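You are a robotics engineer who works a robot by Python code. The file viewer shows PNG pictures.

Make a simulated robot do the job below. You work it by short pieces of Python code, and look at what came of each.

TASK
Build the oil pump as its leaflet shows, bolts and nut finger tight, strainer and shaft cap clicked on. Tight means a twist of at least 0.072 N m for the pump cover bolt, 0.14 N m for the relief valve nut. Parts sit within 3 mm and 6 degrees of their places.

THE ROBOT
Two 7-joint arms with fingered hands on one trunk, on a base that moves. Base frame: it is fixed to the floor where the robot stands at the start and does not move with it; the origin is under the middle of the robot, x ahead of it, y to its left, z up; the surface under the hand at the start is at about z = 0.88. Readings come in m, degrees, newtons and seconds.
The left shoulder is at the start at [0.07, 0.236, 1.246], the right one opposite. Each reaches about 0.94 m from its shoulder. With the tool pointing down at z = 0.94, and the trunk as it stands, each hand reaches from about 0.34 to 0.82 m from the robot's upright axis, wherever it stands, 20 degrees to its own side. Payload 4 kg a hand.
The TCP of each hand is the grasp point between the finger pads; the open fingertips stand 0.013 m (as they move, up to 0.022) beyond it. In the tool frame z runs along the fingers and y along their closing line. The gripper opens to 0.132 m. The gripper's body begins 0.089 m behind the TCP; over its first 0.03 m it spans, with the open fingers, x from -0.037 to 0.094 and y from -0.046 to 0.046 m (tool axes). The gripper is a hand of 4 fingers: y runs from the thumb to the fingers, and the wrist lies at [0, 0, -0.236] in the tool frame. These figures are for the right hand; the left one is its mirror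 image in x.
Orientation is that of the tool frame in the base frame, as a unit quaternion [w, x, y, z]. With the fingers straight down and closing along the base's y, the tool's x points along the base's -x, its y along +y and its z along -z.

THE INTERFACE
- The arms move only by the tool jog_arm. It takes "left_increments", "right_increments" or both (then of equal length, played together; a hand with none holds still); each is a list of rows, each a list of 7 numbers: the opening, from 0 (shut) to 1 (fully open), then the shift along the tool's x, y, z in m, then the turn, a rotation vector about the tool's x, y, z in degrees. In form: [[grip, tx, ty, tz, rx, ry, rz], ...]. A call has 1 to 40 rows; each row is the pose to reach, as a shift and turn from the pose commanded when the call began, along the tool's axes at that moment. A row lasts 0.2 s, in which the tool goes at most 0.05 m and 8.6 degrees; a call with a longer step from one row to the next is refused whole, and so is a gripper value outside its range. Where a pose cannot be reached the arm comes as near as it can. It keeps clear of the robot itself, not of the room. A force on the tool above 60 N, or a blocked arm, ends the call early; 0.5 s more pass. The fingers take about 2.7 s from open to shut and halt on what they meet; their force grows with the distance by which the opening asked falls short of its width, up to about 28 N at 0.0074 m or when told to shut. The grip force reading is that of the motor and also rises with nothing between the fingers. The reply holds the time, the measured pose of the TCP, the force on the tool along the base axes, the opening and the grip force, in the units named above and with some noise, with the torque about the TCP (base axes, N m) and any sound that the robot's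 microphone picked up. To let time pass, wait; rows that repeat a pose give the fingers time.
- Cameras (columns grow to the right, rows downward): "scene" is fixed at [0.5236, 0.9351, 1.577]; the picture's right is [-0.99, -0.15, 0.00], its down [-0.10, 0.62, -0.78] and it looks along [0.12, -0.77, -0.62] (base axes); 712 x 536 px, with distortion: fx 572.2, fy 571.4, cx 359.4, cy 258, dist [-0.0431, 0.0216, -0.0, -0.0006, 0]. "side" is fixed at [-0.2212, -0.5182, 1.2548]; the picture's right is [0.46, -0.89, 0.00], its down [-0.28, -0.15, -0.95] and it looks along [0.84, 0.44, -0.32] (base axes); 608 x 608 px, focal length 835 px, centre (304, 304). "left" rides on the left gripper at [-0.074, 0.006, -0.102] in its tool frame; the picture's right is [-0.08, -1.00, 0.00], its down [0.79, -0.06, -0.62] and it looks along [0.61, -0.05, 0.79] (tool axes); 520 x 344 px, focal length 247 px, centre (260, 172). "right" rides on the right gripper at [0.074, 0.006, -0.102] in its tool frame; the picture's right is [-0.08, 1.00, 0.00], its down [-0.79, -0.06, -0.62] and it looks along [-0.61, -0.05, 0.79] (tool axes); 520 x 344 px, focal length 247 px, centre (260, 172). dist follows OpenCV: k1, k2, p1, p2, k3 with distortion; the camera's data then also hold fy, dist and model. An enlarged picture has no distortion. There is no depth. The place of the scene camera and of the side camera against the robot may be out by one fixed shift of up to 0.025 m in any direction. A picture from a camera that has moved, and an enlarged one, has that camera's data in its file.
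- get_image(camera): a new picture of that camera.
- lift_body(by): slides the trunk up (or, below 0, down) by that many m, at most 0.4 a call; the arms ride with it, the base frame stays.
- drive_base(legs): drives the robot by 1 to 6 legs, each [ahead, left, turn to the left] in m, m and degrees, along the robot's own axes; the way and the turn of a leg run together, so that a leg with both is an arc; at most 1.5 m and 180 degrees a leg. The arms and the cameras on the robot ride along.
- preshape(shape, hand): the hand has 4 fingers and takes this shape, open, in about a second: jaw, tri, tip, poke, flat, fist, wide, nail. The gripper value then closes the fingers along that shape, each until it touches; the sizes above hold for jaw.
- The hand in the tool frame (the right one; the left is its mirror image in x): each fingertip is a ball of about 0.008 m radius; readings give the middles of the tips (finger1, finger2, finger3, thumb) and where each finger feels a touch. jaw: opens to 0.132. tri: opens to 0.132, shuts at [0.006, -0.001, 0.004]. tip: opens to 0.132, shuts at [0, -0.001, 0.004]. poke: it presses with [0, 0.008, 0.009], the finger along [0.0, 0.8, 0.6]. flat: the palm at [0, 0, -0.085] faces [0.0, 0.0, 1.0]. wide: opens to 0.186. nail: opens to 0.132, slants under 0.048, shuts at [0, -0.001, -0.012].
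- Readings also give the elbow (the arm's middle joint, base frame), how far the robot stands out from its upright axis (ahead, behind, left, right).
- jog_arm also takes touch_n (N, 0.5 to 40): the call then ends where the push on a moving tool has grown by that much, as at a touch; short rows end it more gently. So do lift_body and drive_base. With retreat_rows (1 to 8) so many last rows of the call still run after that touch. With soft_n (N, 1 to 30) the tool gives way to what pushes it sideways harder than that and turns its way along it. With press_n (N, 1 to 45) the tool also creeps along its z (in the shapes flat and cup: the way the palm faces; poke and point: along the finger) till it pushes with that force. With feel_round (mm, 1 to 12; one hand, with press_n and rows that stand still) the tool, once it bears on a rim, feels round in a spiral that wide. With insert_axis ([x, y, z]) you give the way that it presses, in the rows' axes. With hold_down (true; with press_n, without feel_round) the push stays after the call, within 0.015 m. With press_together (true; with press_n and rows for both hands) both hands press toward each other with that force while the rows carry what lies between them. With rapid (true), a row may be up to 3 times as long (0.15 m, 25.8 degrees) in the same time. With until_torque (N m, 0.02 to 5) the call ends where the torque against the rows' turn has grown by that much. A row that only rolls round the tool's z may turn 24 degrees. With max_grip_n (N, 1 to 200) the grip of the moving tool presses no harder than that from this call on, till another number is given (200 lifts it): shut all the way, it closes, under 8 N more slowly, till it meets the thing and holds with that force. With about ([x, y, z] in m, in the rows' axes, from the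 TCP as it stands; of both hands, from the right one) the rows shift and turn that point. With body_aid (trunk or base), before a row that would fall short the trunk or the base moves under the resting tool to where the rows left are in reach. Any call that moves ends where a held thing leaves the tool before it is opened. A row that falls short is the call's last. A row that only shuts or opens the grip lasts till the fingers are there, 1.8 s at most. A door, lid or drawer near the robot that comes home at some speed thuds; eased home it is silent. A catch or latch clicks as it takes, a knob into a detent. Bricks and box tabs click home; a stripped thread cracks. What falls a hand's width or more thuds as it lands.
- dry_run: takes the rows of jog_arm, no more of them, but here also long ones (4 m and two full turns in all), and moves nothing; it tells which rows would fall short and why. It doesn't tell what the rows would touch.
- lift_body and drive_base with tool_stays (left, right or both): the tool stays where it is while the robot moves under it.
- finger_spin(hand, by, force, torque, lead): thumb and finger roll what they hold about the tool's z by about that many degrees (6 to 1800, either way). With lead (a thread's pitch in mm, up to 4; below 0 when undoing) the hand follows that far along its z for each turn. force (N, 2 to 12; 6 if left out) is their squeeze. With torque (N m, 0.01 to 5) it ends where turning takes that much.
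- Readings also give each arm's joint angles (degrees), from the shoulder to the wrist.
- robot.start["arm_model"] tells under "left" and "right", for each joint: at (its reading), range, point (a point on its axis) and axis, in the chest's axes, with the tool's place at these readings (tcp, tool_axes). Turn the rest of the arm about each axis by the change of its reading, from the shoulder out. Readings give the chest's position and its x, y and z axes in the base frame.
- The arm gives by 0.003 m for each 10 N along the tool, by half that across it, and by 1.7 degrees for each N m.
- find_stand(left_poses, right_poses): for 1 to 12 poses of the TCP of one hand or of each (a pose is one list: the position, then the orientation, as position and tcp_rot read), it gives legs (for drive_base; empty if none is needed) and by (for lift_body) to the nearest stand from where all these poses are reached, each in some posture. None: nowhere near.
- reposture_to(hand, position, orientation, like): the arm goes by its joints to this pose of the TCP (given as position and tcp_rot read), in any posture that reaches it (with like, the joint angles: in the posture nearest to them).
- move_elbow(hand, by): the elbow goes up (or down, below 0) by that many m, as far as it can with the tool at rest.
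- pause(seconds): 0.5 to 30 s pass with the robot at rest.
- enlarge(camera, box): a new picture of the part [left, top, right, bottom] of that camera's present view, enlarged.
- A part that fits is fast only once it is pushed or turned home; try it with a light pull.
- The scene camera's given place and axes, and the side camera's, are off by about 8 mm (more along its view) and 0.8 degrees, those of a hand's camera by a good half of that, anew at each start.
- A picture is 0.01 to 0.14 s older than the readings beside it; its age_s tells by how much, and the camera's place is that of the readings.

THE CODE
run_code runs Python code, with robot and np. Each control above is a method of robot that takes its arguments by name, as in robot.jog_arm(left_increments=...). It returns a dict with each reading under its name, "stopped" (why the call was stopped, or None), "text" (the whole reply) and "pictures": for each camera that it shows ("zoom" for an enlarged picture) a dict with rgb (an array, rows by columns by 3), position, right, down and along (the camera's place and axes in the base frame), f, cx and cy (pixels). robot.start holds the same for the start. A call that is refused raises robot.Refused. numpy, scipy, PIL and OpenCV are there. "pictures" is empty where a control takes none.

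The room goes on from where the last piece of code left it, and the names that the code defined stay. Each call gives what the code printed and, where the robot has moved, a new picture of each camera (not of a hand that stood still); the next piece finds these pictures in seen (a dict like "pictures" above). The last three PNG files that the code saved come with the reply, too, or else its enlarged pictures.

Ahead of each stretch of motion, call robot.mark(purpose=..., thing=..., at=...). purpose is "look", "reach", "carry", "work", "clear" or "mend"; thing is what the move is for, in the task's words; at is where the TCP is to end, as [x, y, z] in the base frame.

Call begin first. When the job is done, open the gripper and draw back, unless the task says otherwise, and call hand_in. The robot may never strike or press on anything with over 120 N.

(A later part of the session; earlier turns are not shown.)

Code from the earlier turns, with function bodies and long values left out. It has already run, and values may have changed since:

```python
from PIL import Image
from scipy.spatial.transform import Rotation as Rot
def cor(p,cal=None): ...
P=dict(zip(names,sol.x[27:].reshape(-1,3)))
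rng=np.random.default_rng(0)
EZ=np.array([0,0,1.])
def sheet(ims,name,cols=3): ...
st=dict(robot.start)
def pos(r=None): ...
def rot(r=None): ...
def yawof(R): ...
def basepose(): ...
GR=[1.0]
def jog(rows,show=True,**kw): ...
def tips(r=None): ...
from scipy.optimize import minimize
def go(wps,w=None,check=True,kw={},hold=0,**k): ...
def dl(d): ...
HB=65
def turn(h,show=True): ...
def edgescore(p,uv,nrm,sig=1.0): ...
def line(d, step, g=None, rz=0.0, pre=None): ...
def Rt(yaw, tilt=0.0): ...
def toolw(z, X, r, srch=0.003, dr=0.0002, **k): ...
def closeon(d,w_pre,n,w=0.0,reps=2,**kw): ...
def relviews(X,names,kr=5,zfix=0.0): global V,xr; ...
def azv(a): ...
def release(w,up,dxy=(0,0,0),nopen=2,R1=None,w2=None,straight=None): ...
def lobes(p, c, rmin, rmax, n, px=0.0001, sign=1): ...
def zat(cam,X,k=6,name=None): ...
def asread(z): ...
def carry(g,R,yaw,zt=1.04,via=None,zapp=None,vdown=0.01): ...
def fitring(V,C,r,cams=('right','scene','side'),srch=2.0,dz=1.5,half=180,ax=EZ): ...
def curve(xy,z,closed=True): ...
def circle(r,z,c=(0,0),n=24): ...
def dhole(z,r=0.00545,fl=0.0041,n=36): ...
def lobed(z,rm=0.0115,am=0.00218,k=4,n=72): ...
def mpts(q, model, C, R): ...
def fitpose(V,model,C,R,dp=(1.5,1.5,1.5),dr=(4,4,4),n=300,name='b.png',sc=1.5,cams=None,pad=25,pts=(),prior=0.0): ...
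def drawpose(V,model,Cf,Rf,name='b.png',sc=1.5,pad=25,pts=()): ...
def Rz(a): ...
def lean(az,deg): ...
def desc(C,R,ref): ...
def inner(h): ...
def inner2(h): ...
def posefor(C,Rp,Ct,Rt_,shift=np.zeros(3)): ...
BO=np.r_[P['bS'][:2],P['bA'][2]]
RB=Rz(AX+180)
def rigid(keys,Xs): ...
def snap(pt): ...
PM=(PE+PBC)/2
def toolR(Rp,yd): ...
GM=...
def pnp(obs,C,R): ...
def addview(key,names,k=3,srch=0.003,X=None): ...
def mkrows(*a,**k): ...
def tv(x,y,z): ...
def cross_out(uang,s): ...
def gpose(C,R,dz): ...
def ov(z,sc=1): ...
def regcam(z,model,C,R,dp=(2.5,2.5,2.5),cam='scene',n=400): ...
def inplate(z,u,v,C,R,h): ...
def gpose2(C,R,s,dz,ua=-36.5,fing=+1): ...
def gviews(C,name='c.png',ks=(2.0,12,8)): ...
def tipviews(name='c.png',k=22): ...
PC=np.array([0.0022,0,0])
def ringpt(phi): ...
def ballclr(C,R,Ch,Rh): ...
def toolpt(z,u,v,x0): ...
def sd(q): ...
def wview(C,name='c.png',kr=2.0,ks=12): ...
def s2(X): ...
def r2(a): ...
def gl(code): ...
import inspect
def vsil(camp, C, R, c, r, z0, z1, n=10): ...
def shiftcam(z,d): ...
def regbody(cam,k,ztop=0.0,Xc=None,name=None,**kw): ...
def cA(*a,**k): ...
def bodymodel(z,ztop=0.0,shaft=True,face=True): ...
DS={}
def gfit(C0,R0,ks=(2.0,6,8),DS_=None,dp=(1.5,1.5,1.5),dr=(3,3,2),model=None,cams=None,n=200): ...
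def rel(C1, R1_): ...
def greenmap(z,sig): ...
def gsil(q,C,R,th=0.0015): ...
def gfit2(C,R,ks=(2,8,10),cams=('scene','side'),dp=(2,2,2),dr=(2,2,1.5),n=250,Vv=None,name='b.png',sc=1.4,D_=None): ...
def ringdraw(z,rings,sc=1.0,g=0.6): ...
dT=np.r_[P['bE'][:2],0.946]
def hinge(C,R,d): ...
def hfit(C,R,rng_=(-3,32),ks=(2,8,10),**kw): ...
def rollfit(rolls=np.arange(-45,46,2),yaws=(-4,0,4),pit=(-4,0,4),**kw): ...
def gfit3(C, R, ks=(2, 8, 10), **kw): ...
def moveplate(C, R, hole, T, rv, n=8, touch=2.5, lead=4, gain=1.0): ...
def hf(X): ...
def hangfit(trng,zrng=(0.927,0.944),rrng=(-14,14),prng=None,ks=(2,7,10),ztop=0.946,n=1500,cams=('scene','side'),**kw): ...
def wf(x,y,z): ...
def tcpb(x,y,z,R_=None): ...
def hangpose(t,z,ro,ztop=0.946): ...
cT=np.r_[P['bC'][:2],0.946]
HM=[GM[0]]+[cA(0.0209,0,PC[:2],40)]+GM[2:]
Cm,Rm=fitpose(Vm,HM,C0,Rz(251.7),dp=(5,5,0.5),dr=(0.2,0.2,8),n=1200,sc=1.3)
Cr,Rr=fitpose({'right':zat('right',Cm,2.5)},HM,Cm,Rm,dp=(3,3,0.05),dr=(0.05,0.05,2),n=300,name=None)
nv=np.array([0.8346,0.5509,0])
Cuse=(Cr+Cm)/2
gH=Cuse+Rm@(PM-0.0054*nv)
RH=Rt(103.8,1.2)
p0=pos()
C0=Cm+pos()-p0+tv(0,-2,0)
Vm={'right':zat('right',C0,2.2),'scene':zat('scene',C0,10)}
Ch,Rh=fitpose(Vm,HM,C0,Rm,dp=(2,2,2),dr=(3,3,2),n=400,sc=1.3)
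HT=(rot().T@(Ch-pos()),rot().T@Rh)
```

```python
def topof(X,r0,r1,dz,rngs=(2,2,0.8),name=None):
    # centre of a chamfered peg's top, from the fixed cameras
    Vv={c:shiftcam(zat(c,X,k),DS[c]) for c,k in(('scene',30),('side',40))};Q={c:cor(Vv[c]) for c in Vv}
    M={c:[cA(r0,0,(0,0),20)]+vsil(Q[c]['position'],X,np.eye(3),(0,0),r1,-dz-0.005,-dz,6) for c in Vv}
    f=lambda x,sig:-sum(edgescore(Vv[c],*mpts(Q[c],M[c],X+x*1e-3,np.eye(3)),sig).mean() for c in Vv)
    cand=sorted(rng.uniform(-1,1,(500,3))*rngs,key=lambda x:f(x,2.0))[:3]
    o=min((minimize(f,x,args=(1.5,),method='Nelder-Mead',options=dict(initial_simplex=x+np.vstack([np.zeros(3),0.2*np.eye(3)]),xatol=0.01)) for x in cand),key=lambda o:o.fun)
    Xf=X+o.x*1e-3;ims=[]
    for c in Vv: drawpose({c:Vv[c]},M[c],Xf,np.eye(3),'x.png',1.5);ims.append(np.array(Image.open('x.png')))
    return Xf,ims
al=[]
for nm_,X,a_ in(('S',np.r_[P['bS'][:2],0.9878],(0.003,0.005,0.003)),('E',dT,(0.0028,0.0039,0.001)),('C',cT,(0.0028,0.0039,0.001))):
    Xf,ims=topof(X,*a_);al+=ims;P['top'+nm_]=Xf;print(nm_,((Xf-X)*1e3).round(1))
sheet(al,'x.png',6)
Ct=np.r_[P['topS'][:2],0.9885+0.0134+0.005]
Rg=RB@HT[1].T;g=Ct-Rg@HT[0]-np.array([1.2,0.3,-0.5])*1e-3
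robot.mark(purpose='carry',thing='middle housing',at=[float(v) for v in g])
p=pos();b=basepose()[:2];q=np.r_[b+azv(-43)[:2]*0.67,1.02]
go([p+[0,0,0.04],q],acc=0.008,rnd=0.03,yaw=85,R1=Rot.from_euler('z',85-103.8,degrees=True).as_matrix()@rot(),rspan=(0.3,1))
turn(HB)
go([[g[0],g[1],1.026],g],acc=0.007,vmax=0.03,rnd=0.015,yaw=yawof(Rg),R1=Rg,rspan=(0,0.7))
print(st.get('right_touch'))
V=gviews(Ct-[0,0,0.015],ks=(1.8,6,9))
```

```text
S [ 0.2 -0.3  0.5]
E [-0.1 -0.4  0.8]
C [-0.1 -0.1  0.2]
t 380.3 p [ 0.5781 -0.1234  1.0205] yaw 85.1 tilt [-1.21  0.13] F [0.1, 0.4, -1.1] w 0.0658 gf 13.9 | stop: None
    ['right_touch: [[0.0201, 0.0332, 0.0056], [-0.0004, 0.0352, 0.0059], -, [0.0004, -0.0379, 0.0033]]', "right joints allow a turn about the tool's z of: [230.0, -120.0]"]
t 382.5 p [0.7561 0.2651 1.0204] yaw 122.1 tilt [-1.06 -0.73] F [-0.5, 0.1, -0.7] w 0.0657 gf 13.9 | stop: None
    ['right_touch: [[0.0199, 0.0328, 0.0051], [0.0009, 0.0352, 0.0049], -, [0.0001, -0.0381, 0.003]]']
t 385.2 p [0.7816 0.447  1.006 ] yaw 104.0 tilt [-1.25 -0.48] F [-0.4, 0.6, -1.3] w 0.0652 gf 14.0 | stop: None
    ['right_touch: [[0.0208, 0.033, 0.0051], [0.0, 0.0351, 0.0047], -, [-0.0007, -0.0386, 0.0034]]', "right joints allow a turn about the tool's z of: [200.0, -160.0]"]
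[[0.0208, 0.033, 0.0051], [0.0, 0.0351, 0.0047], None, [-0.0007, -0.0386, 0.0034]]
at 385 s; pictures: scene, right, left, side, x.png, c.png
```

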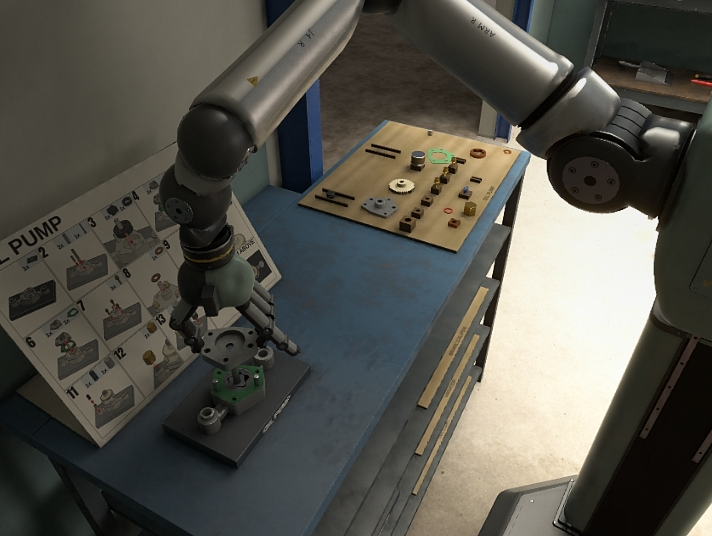

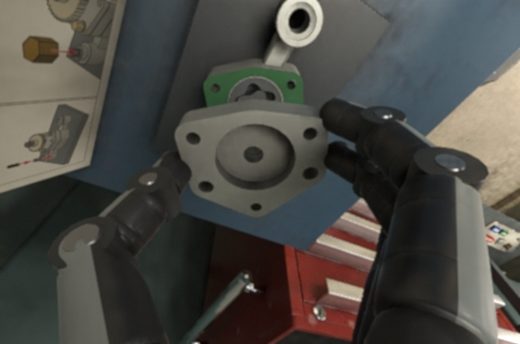

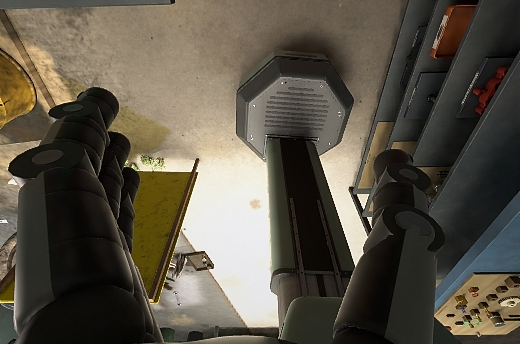

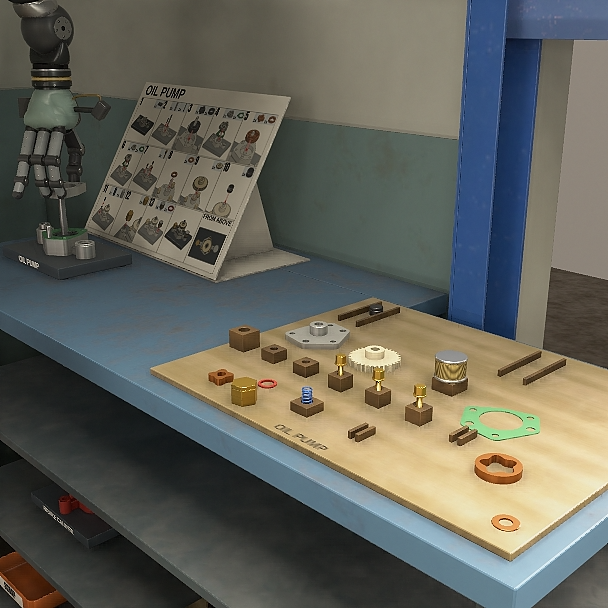

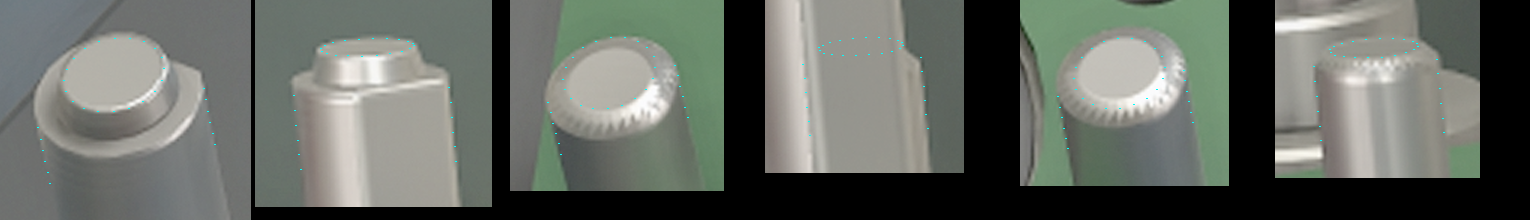

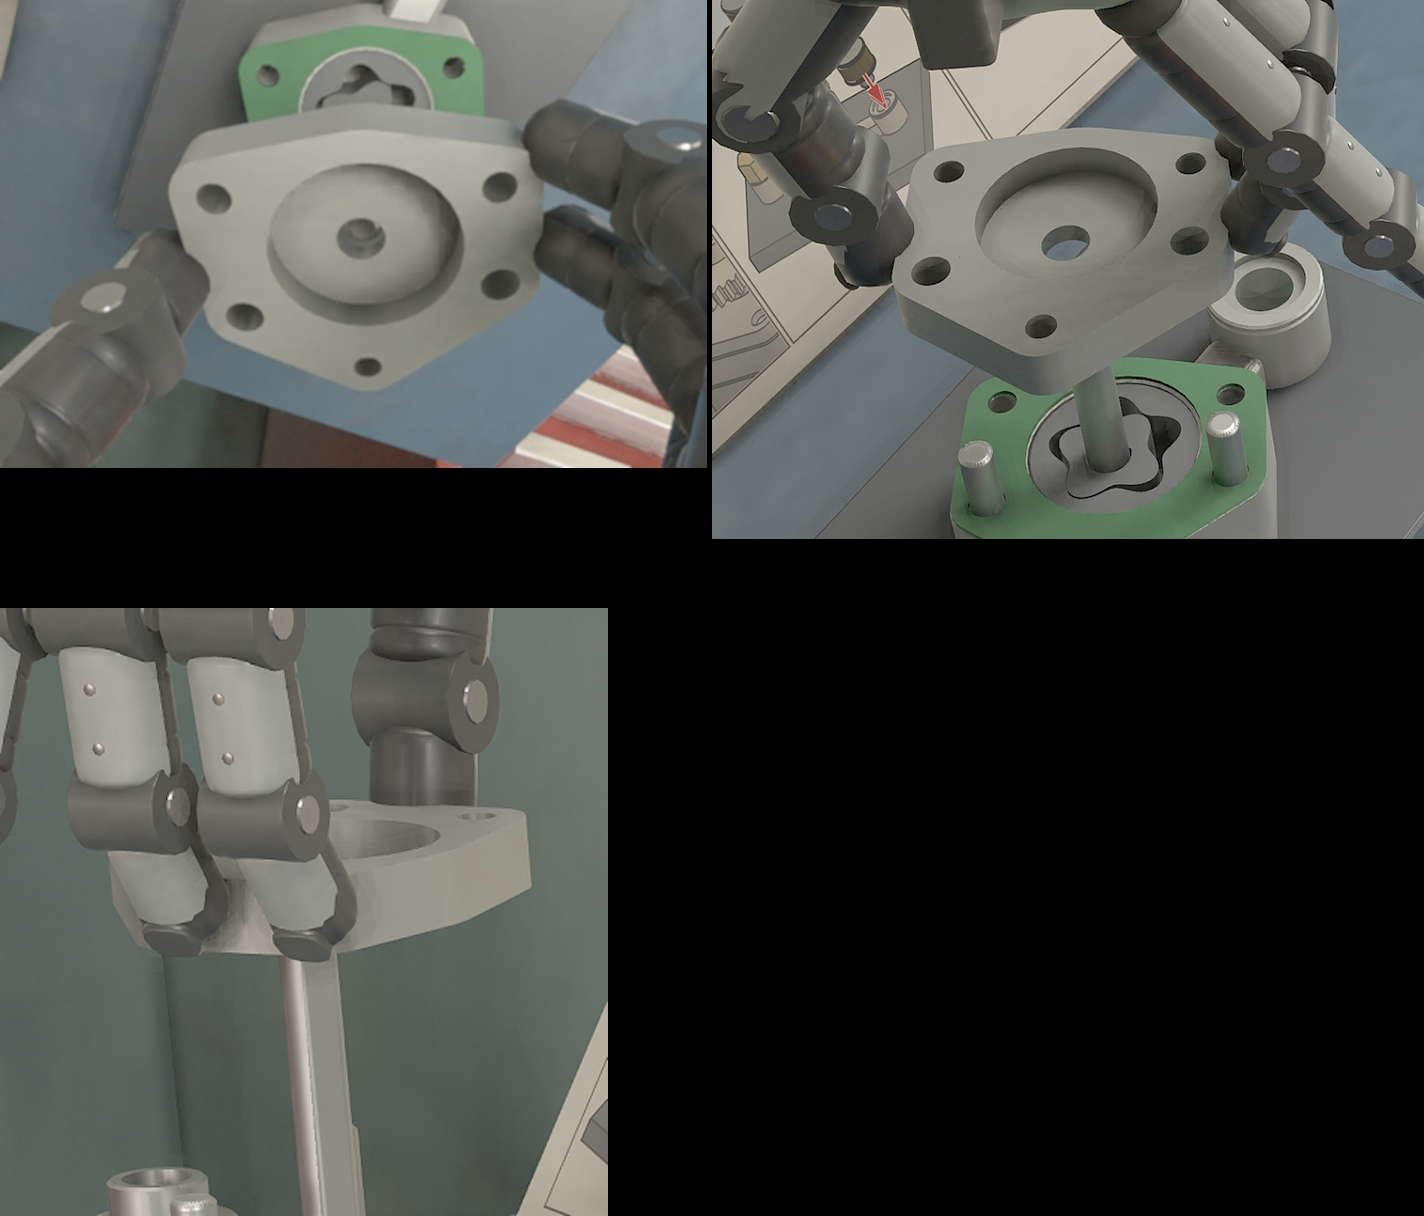

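```python
X_,T_,_=GM[0]
if ((X_-X_.mean(0))*np.cross(T_,EZ)).sum()<0: T_=-T_
def platemodel(th,extra=()): return [(X_,T_,'all'),(X_-[0,0,th],T_,'near')]+GM[2:]+list(extra)
HM2=platemodel(0.0134,[cA(0.0209,0,PC[:2],40),cA(0.0054,-0.0083,(0,0),16)])
def pfit(C,R,model,ks=(1.8,7,10),cams=('scene','side'),dp=(2,2,2),dr=(1,1,1.5),n=500,name='b.png'):
    Vv={c:shiftcam(zat(c,C,k),DS[c]) for c,k in zip(('right','scene','side'),ks) if c in cams}
    return fitpose(Vv,model,C,R,dp=dp,dr=dr,n=n,cams=list(cams),sc=1.4,name=name)
C0=pos()+np.array([1.2,0.3,-0.5])*1e-3+rot()@HT[0]
Ch,Rh=pfit(C0,rot()@HT[1],HM2);desc(Ch,Rh,P['topS'])
```

```text
at [ 1.93 -2.42 17.06] lean 0.4 toward -6 turn 251.1
at 385 s; pictures: b.png
```

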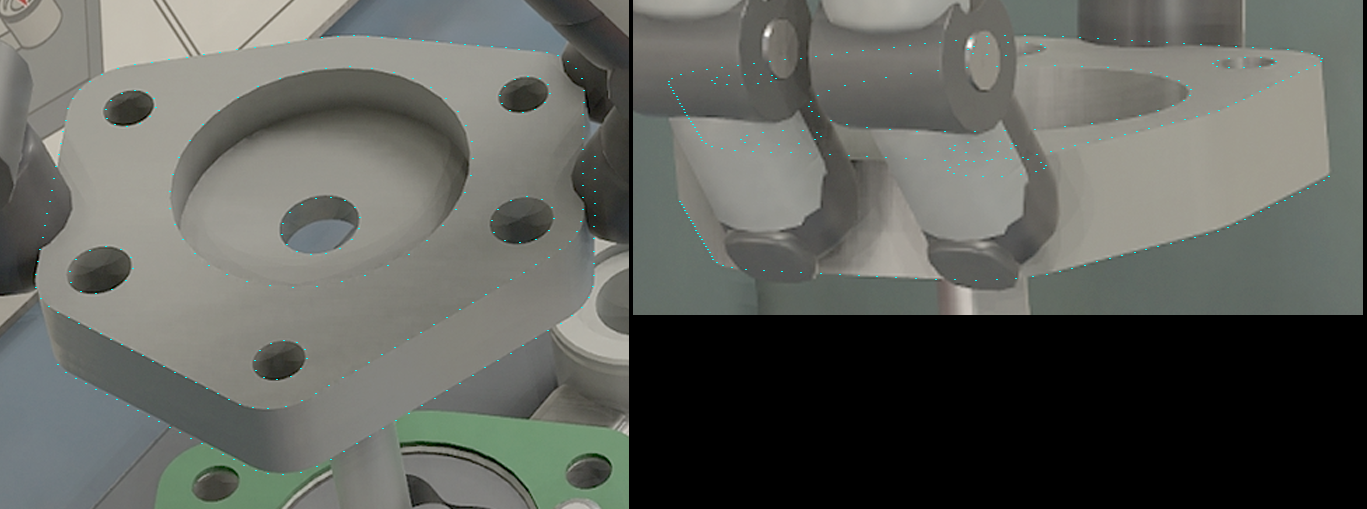

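```python
d=np.r_[(P['topS']-Ch)[:2]*0.9,-0.0048]
robot.mark(purpose='carry',thing='middle housing',at=[float(v) for v in pos()+d])
rows=[[GR[0]]+dl(np.r_[d[:2]*a_,d[2]*b_])+[0,0,0] for a_,b_ in((0.5,0.15),(0.9,0.4),(1,0.7),(1,1))]
r=jog(rows,touch_n=3)
Ch,Rh=pfit(Ch+d,Rh,HM2,dp=(1.5,1.5,1.5),n=300,name=None);desc(Ch,Rh,P['topS'])
```

```text
t 386.3 p [0.7813 0.4509 1.0032] yaw 104.0 tilt [-1.25 -0.48] F [-0.1, 0.7, -0.8] w 0.0652 gf 14.4 | stop: None
    ['right_touch: [[0.0194, 0.032, 0.0052], [0.0003, 0.0348, 0.0045], -, [0.0002, -0.0379, 0.0033]]', "right joints allow a turn about the tool's z of: [200.0, -170.0]"]
at [-0.19  1.54 13.08] lean 0.4 toward -2 turn 251.0
at 386 s; pictures: scene, right, side, 1130_zoom.png, 1131_zoom.png
```

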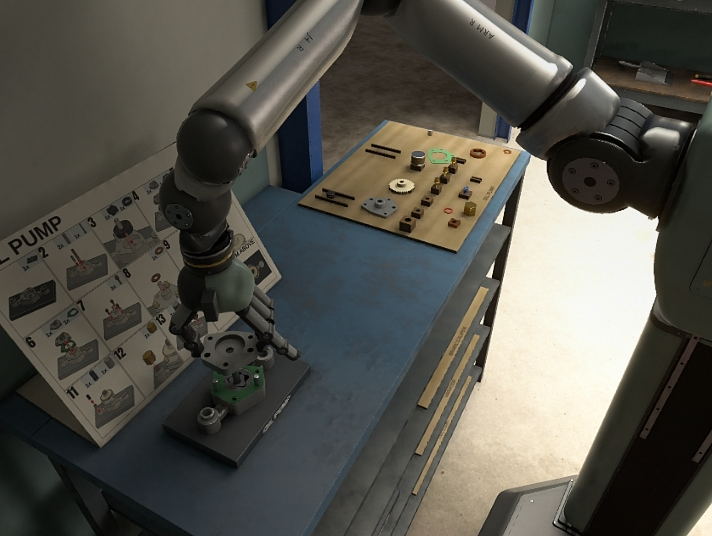

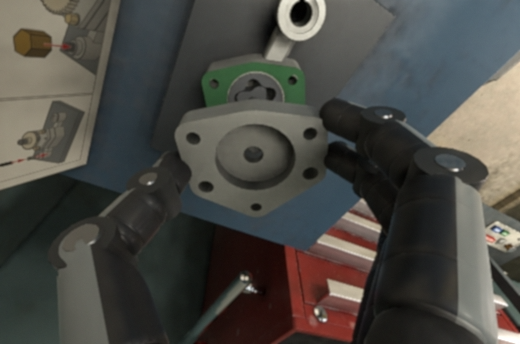

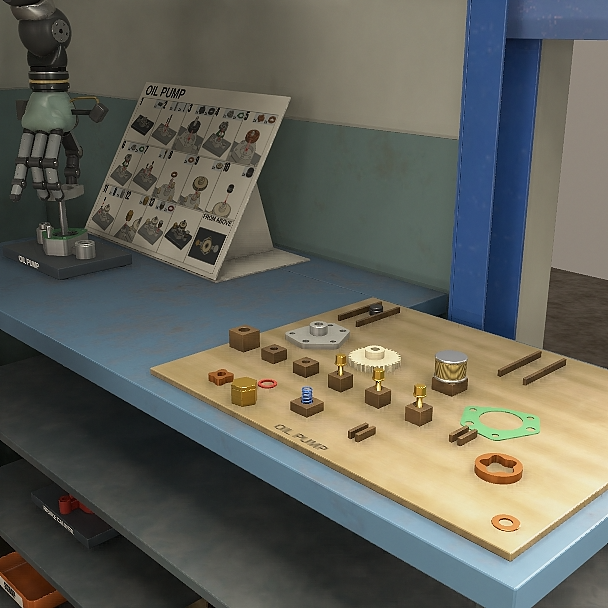

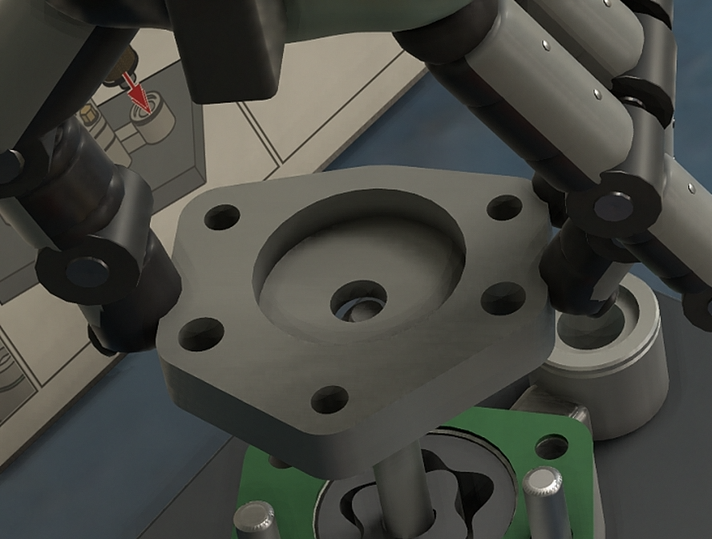

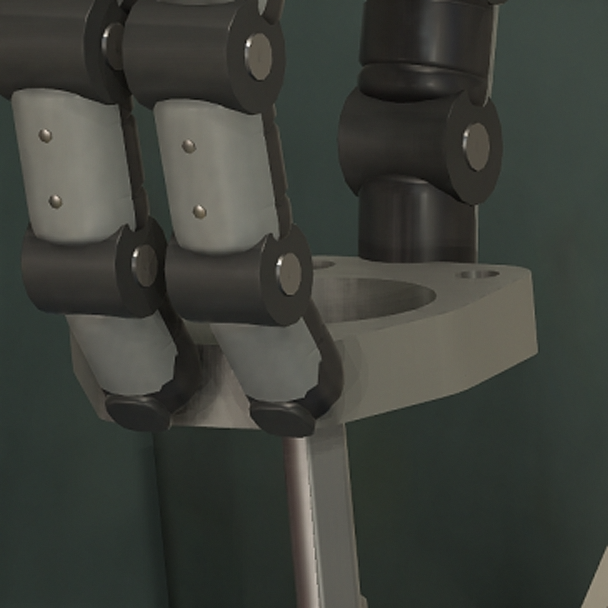

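```python
d=np.r_[(P['topS']-Ch)[:2]*0.8,-0.036]
robot.mark(purpose='carry',thing='middle housing',at=[float(v) for v in pos()+d])
zs_=[0.3,1,2,3,4.2,6,9,13,18,23,28,32,35,36.5]
rows=[[GR[0]]+dl(np.r_[d[:2]*min(1,(i+1)/2),-z*1e-3])+[0,0,0] for i,z in enumerate(zs_)]
p0=pos();r=jog(rows,touch_n=3)
Ch,Rh=pfit(Ch+pos()-p0,Rh,HM2,dp=(2,2,2),n=400);desc(Ch,Rh,P['topS'])
```

```text
t 389.4 p [0.7815 0.4511 0.9663] yaw 104.0 tilt [-1.25 -0.48] F [-0.9, -0.2, -0.6] w 0.0652 gf 13.9 | stop: None
    ['right_touch: [[0.0197, 0.0334, 0.0047], [-0.0002, 0.0347, 0.005], -, [0.0001, -0.0384, 0.0032]]', "right joints allow a turn about the tool's z of: [200.0, -170.0]"]
at [ -0.22   0.85 -23.02] lean 0.4 toward -7 turn 251.0
at 389 s; pictures: scene, right, side, b.png
```

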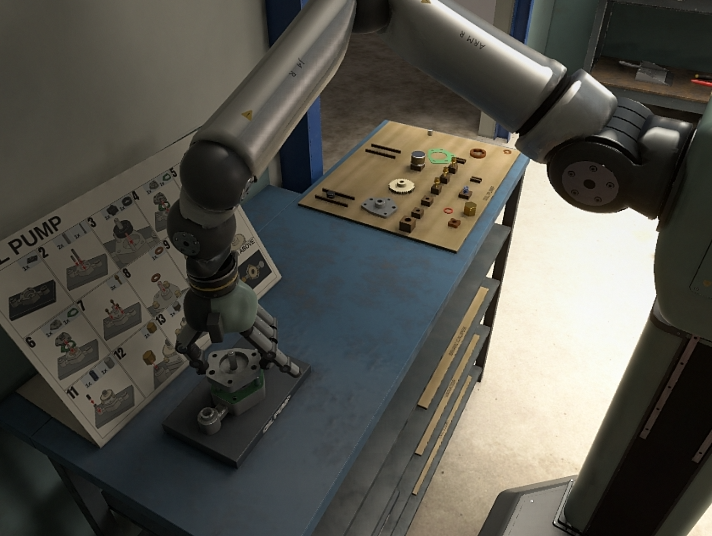

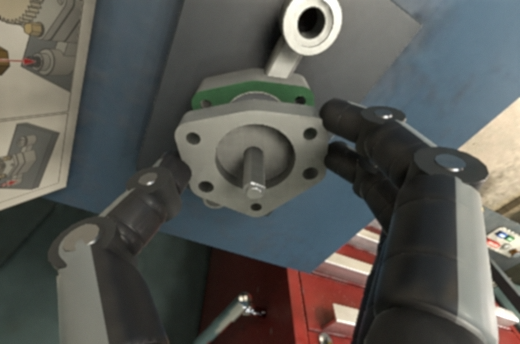

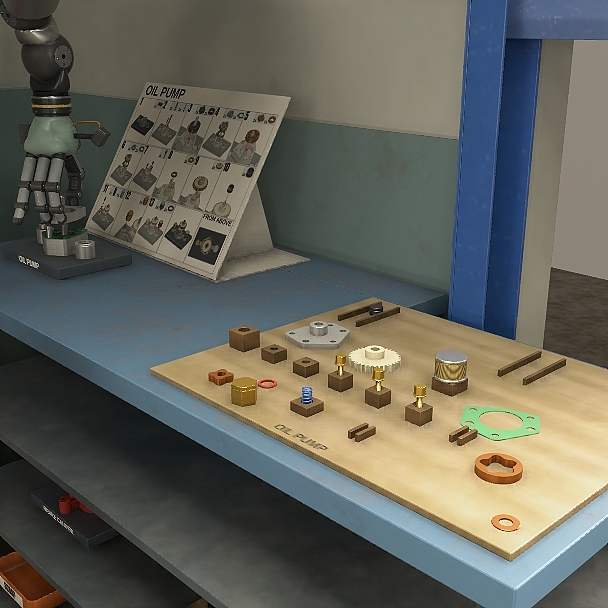

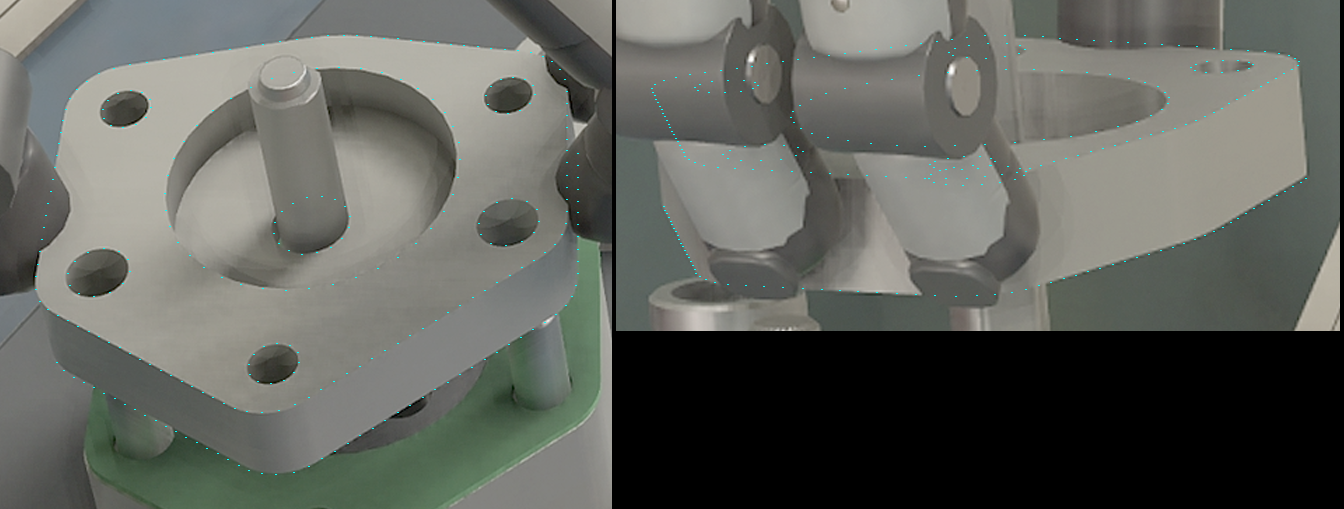

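```python
dxy=np.r_[(P['bS']-Ch)[:2]*0.8,0];dz_=Ch[2]-0.0134-0.9277
robot.mark(purpose='carry',thing='middle housing',at=[float(v) for v in pos()+dxy-[0,0,dz_]])
zs_=[1.5,3.5,5,6.2,7.4,9,11.5,14.5,17.5,20,22,23.3,24.3,25.2,26]
rows=[[GR[0]]+dl(dxy*min(1,(i+1)/2)+[0,0,-z*1e-3])+[0,0,0] for i,z in enumerate(zs_)]
p0=pos();r=jog(rows,touch_n=4)
Ch,Rh=pfit(Ch+pos()-p0,Rh,HM2,dp=(2,2,2),n=400);desc(Ch,Rh,BO)
```

```text
t 393.0 p [0.7816 0.4512 0.9533] yaw 104.0 tilt [-0.82 -0.67] F [0.5, -0.6, 8.7] w 0.0547 gf 1.8 | stop: stopped in row 15 (right hand): the force on the tool changed by as much as was asked; the commanded pose now lies on the row's line, as far along as the tool got
    ["right joints allow a turn about the tool's z of: [200.0, -170.0]", "stopped in row 15 (right hand): the force on the tool changed by as much as was asked; the commanded pose now lies on the row's line, as far along as the tool got"]
at [-0.05 -0.23 27.59] lean 0.6 toward 80 turn 250.1
at 393 s; pictures: scene, right, side, b.png
```

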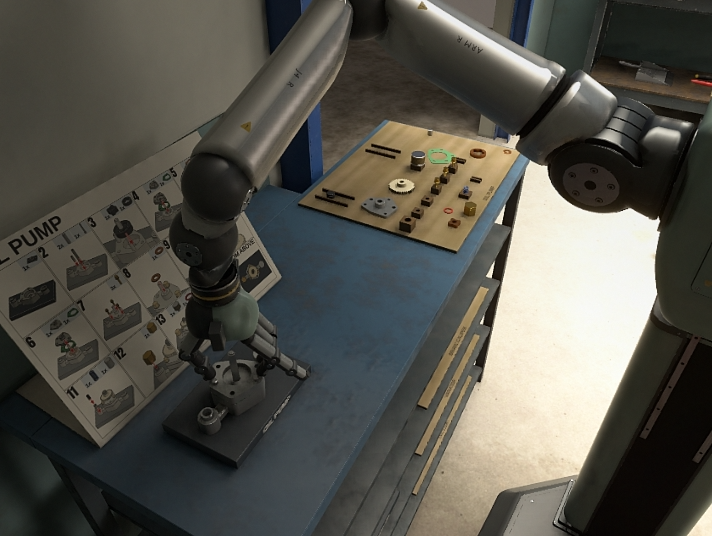

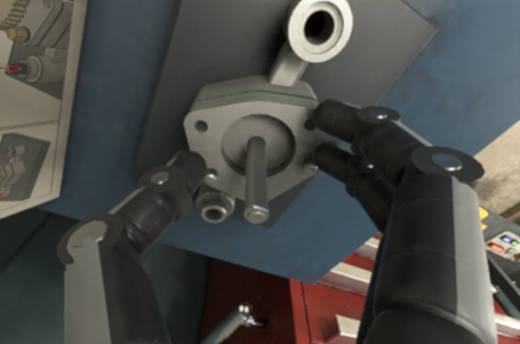

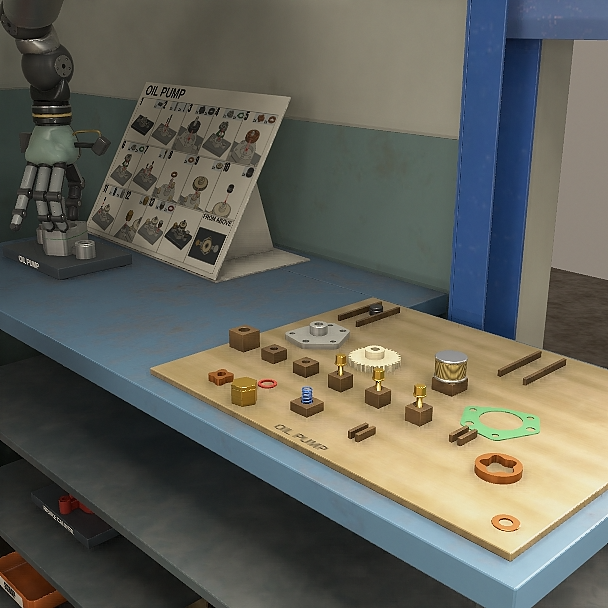

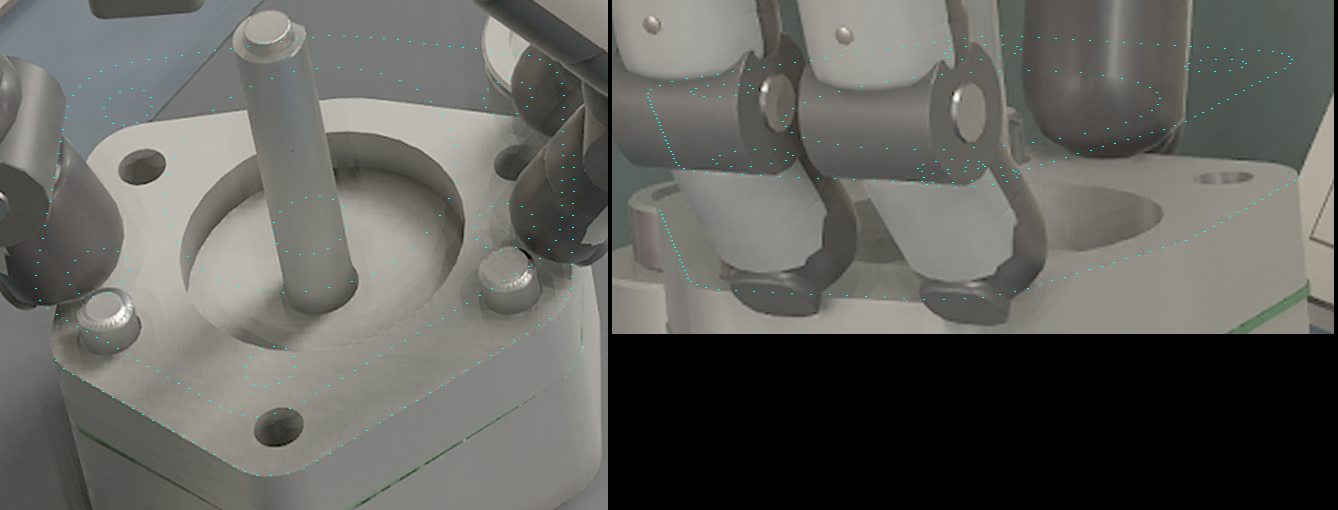

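```python
p=pos();b=basepose()[:2]
q=np.r_[b+azv(-5)[:2]*0.62,1.03]
robot.mark(purpose='clear',thing='middle housing',at=[float(v) for v in q])
go([p+[0,0,0.062],q],acc=0.008,rnd=0.012,w=0.08,gspan=(0.1,0.5))
Ch,Rh=pfit(BO+[0,0,0.0149],RB,HM2,dp=(1,1,1),n=200);desc(Ch,Rh,BO)
import linecache
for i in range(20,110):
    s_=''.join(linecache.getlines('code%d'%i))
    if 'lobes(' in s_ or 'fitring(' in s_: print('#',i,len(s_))
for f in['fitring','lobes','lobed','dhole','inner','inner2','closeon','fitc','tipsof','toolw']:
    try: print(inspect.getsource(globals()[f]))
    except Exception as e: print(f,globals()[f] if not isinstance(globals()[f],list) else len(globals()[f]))
```

```text
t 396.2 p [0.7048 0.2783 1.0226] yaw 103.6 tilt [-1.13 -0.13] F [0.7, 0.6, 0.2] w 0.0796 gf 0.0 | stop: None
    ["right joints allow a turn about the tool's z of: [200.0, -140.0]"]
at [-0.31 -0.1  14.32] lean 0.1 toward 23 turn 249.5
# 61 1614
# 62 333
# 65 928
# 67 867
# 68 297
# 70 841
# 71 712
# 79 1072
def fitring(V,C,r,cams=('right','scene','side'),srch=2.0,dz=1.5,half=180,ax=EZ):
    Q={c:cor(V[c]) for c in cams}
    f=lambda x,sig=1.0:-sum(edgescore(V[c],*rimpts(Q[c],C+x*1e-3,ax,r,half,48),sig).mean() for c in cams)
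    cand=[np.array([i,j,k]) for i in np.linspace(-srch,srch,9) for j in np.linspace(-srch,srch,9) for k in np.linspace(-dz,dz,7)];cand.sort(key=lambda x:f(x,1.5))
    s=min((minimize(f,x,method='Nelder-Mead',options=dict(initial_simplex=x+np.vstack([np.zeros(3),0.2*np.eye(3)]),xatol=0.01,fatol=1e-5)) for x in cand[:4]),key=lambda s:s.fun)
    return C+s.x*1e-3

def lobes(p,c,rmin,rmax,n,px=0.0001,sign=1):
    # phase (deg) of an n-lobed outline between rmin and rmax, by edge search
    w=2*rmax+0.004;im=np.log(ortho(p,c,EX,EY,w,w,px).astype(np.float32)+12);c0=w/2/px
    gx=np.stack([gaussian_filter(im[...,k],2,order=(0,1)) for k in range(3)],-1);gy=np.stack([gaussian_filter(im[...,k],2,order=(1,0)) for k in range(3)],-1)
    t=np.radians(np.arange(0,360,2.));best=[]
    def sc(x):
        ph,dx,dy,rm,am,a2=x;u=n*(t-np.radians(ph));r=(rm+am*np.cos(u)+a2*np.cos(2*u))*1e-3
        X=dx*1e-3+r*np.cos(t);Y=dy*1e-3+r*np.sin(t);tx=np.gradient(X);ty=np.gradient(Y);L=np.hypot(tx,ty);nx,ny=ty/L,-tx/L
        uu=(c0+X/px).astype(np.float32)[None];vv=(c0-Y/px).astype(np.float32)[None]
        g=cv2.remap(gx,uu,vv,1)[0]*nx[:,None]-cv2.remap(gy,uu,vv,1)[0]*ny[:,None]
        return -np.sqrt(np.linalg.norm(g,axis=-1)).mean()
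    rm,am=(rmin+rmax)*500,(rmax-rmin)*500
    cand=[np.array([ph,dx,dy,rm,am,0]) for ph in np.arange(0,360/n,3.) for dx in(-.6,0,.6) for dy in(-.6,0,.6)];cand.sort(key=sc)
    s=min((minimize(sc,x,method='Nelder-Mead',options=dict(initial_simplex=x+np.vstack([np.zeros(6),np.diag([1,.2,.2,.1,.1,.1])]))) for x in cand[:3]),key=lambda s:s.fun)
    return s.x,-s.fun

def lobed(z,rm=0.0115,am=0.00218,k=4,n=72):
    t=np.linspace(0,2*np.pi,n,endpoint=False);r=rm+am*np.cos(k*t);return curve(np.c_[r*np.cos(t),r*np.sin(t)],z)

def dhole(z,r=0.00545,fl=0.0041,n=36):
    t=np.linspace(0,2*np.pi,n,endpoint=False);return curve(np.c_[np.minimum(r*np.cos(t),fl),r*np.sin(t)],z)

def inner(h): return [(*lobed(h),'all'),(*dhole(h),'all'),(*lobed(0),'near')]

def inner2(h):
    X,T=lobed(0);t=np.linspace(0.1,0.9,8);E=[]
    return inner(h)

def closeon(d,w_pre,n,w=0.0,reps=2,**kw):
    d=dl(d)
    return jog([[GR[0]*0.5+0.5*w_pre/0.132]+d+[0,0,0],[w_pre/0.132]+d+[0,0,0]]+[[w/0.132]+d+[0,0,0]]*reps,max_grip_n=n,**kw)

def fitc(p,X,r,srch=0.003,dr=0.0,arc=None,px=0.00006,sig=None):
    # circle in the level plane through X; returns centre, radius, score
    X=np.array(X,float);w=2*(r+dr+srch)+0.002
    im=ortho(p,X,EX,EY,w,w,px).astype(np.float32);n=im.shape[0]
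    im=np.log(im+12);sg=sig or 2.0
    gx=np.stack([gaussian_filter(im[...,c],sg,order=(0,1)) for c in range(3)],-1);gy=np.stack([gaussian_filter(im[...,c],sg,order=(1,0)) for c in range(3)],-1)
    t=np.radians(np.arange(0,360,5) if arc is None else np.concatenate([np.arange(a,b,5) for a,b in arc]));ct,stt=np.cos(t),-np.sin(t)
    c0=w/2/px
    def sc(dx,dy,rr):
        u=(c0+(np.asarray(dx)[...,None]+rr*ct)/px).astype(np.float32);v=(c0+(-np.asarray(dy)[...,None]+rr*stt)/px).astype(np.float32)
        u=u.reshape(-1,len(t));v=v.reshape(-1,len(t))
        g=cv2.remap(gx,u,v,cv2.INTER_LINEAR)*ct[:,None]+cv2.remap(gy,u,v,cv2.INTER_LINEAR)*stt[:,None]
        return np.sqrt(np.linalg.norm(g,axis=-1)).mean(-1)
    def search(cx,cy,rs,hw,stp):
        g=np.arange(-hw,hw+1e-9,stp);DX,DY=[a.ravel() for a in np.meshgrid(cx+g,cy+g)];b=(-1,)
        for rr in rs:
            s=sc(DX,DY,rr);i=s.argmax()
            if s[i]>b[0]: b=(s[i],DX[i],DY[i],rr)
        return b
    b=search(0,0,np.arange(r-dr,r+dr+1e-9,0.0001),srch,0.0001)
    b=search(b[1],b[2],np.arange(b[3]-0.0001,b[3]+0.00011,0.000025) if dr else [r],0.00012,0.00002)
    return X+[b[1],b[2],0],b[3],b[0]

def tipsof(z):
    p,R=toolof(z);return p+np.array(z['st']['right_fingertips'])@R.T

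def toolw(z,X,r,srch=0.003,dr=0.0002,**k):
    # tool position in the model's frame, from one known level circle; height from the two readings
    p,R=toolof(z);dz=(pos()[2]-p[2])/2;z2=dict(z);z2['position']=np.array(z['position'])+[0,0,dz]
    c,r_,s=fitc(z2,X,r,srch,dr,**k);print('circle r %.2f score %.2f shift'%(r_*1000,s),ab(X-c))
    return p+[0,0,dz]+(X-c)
at 396 s; pictures: scene, right, side, b.png
```

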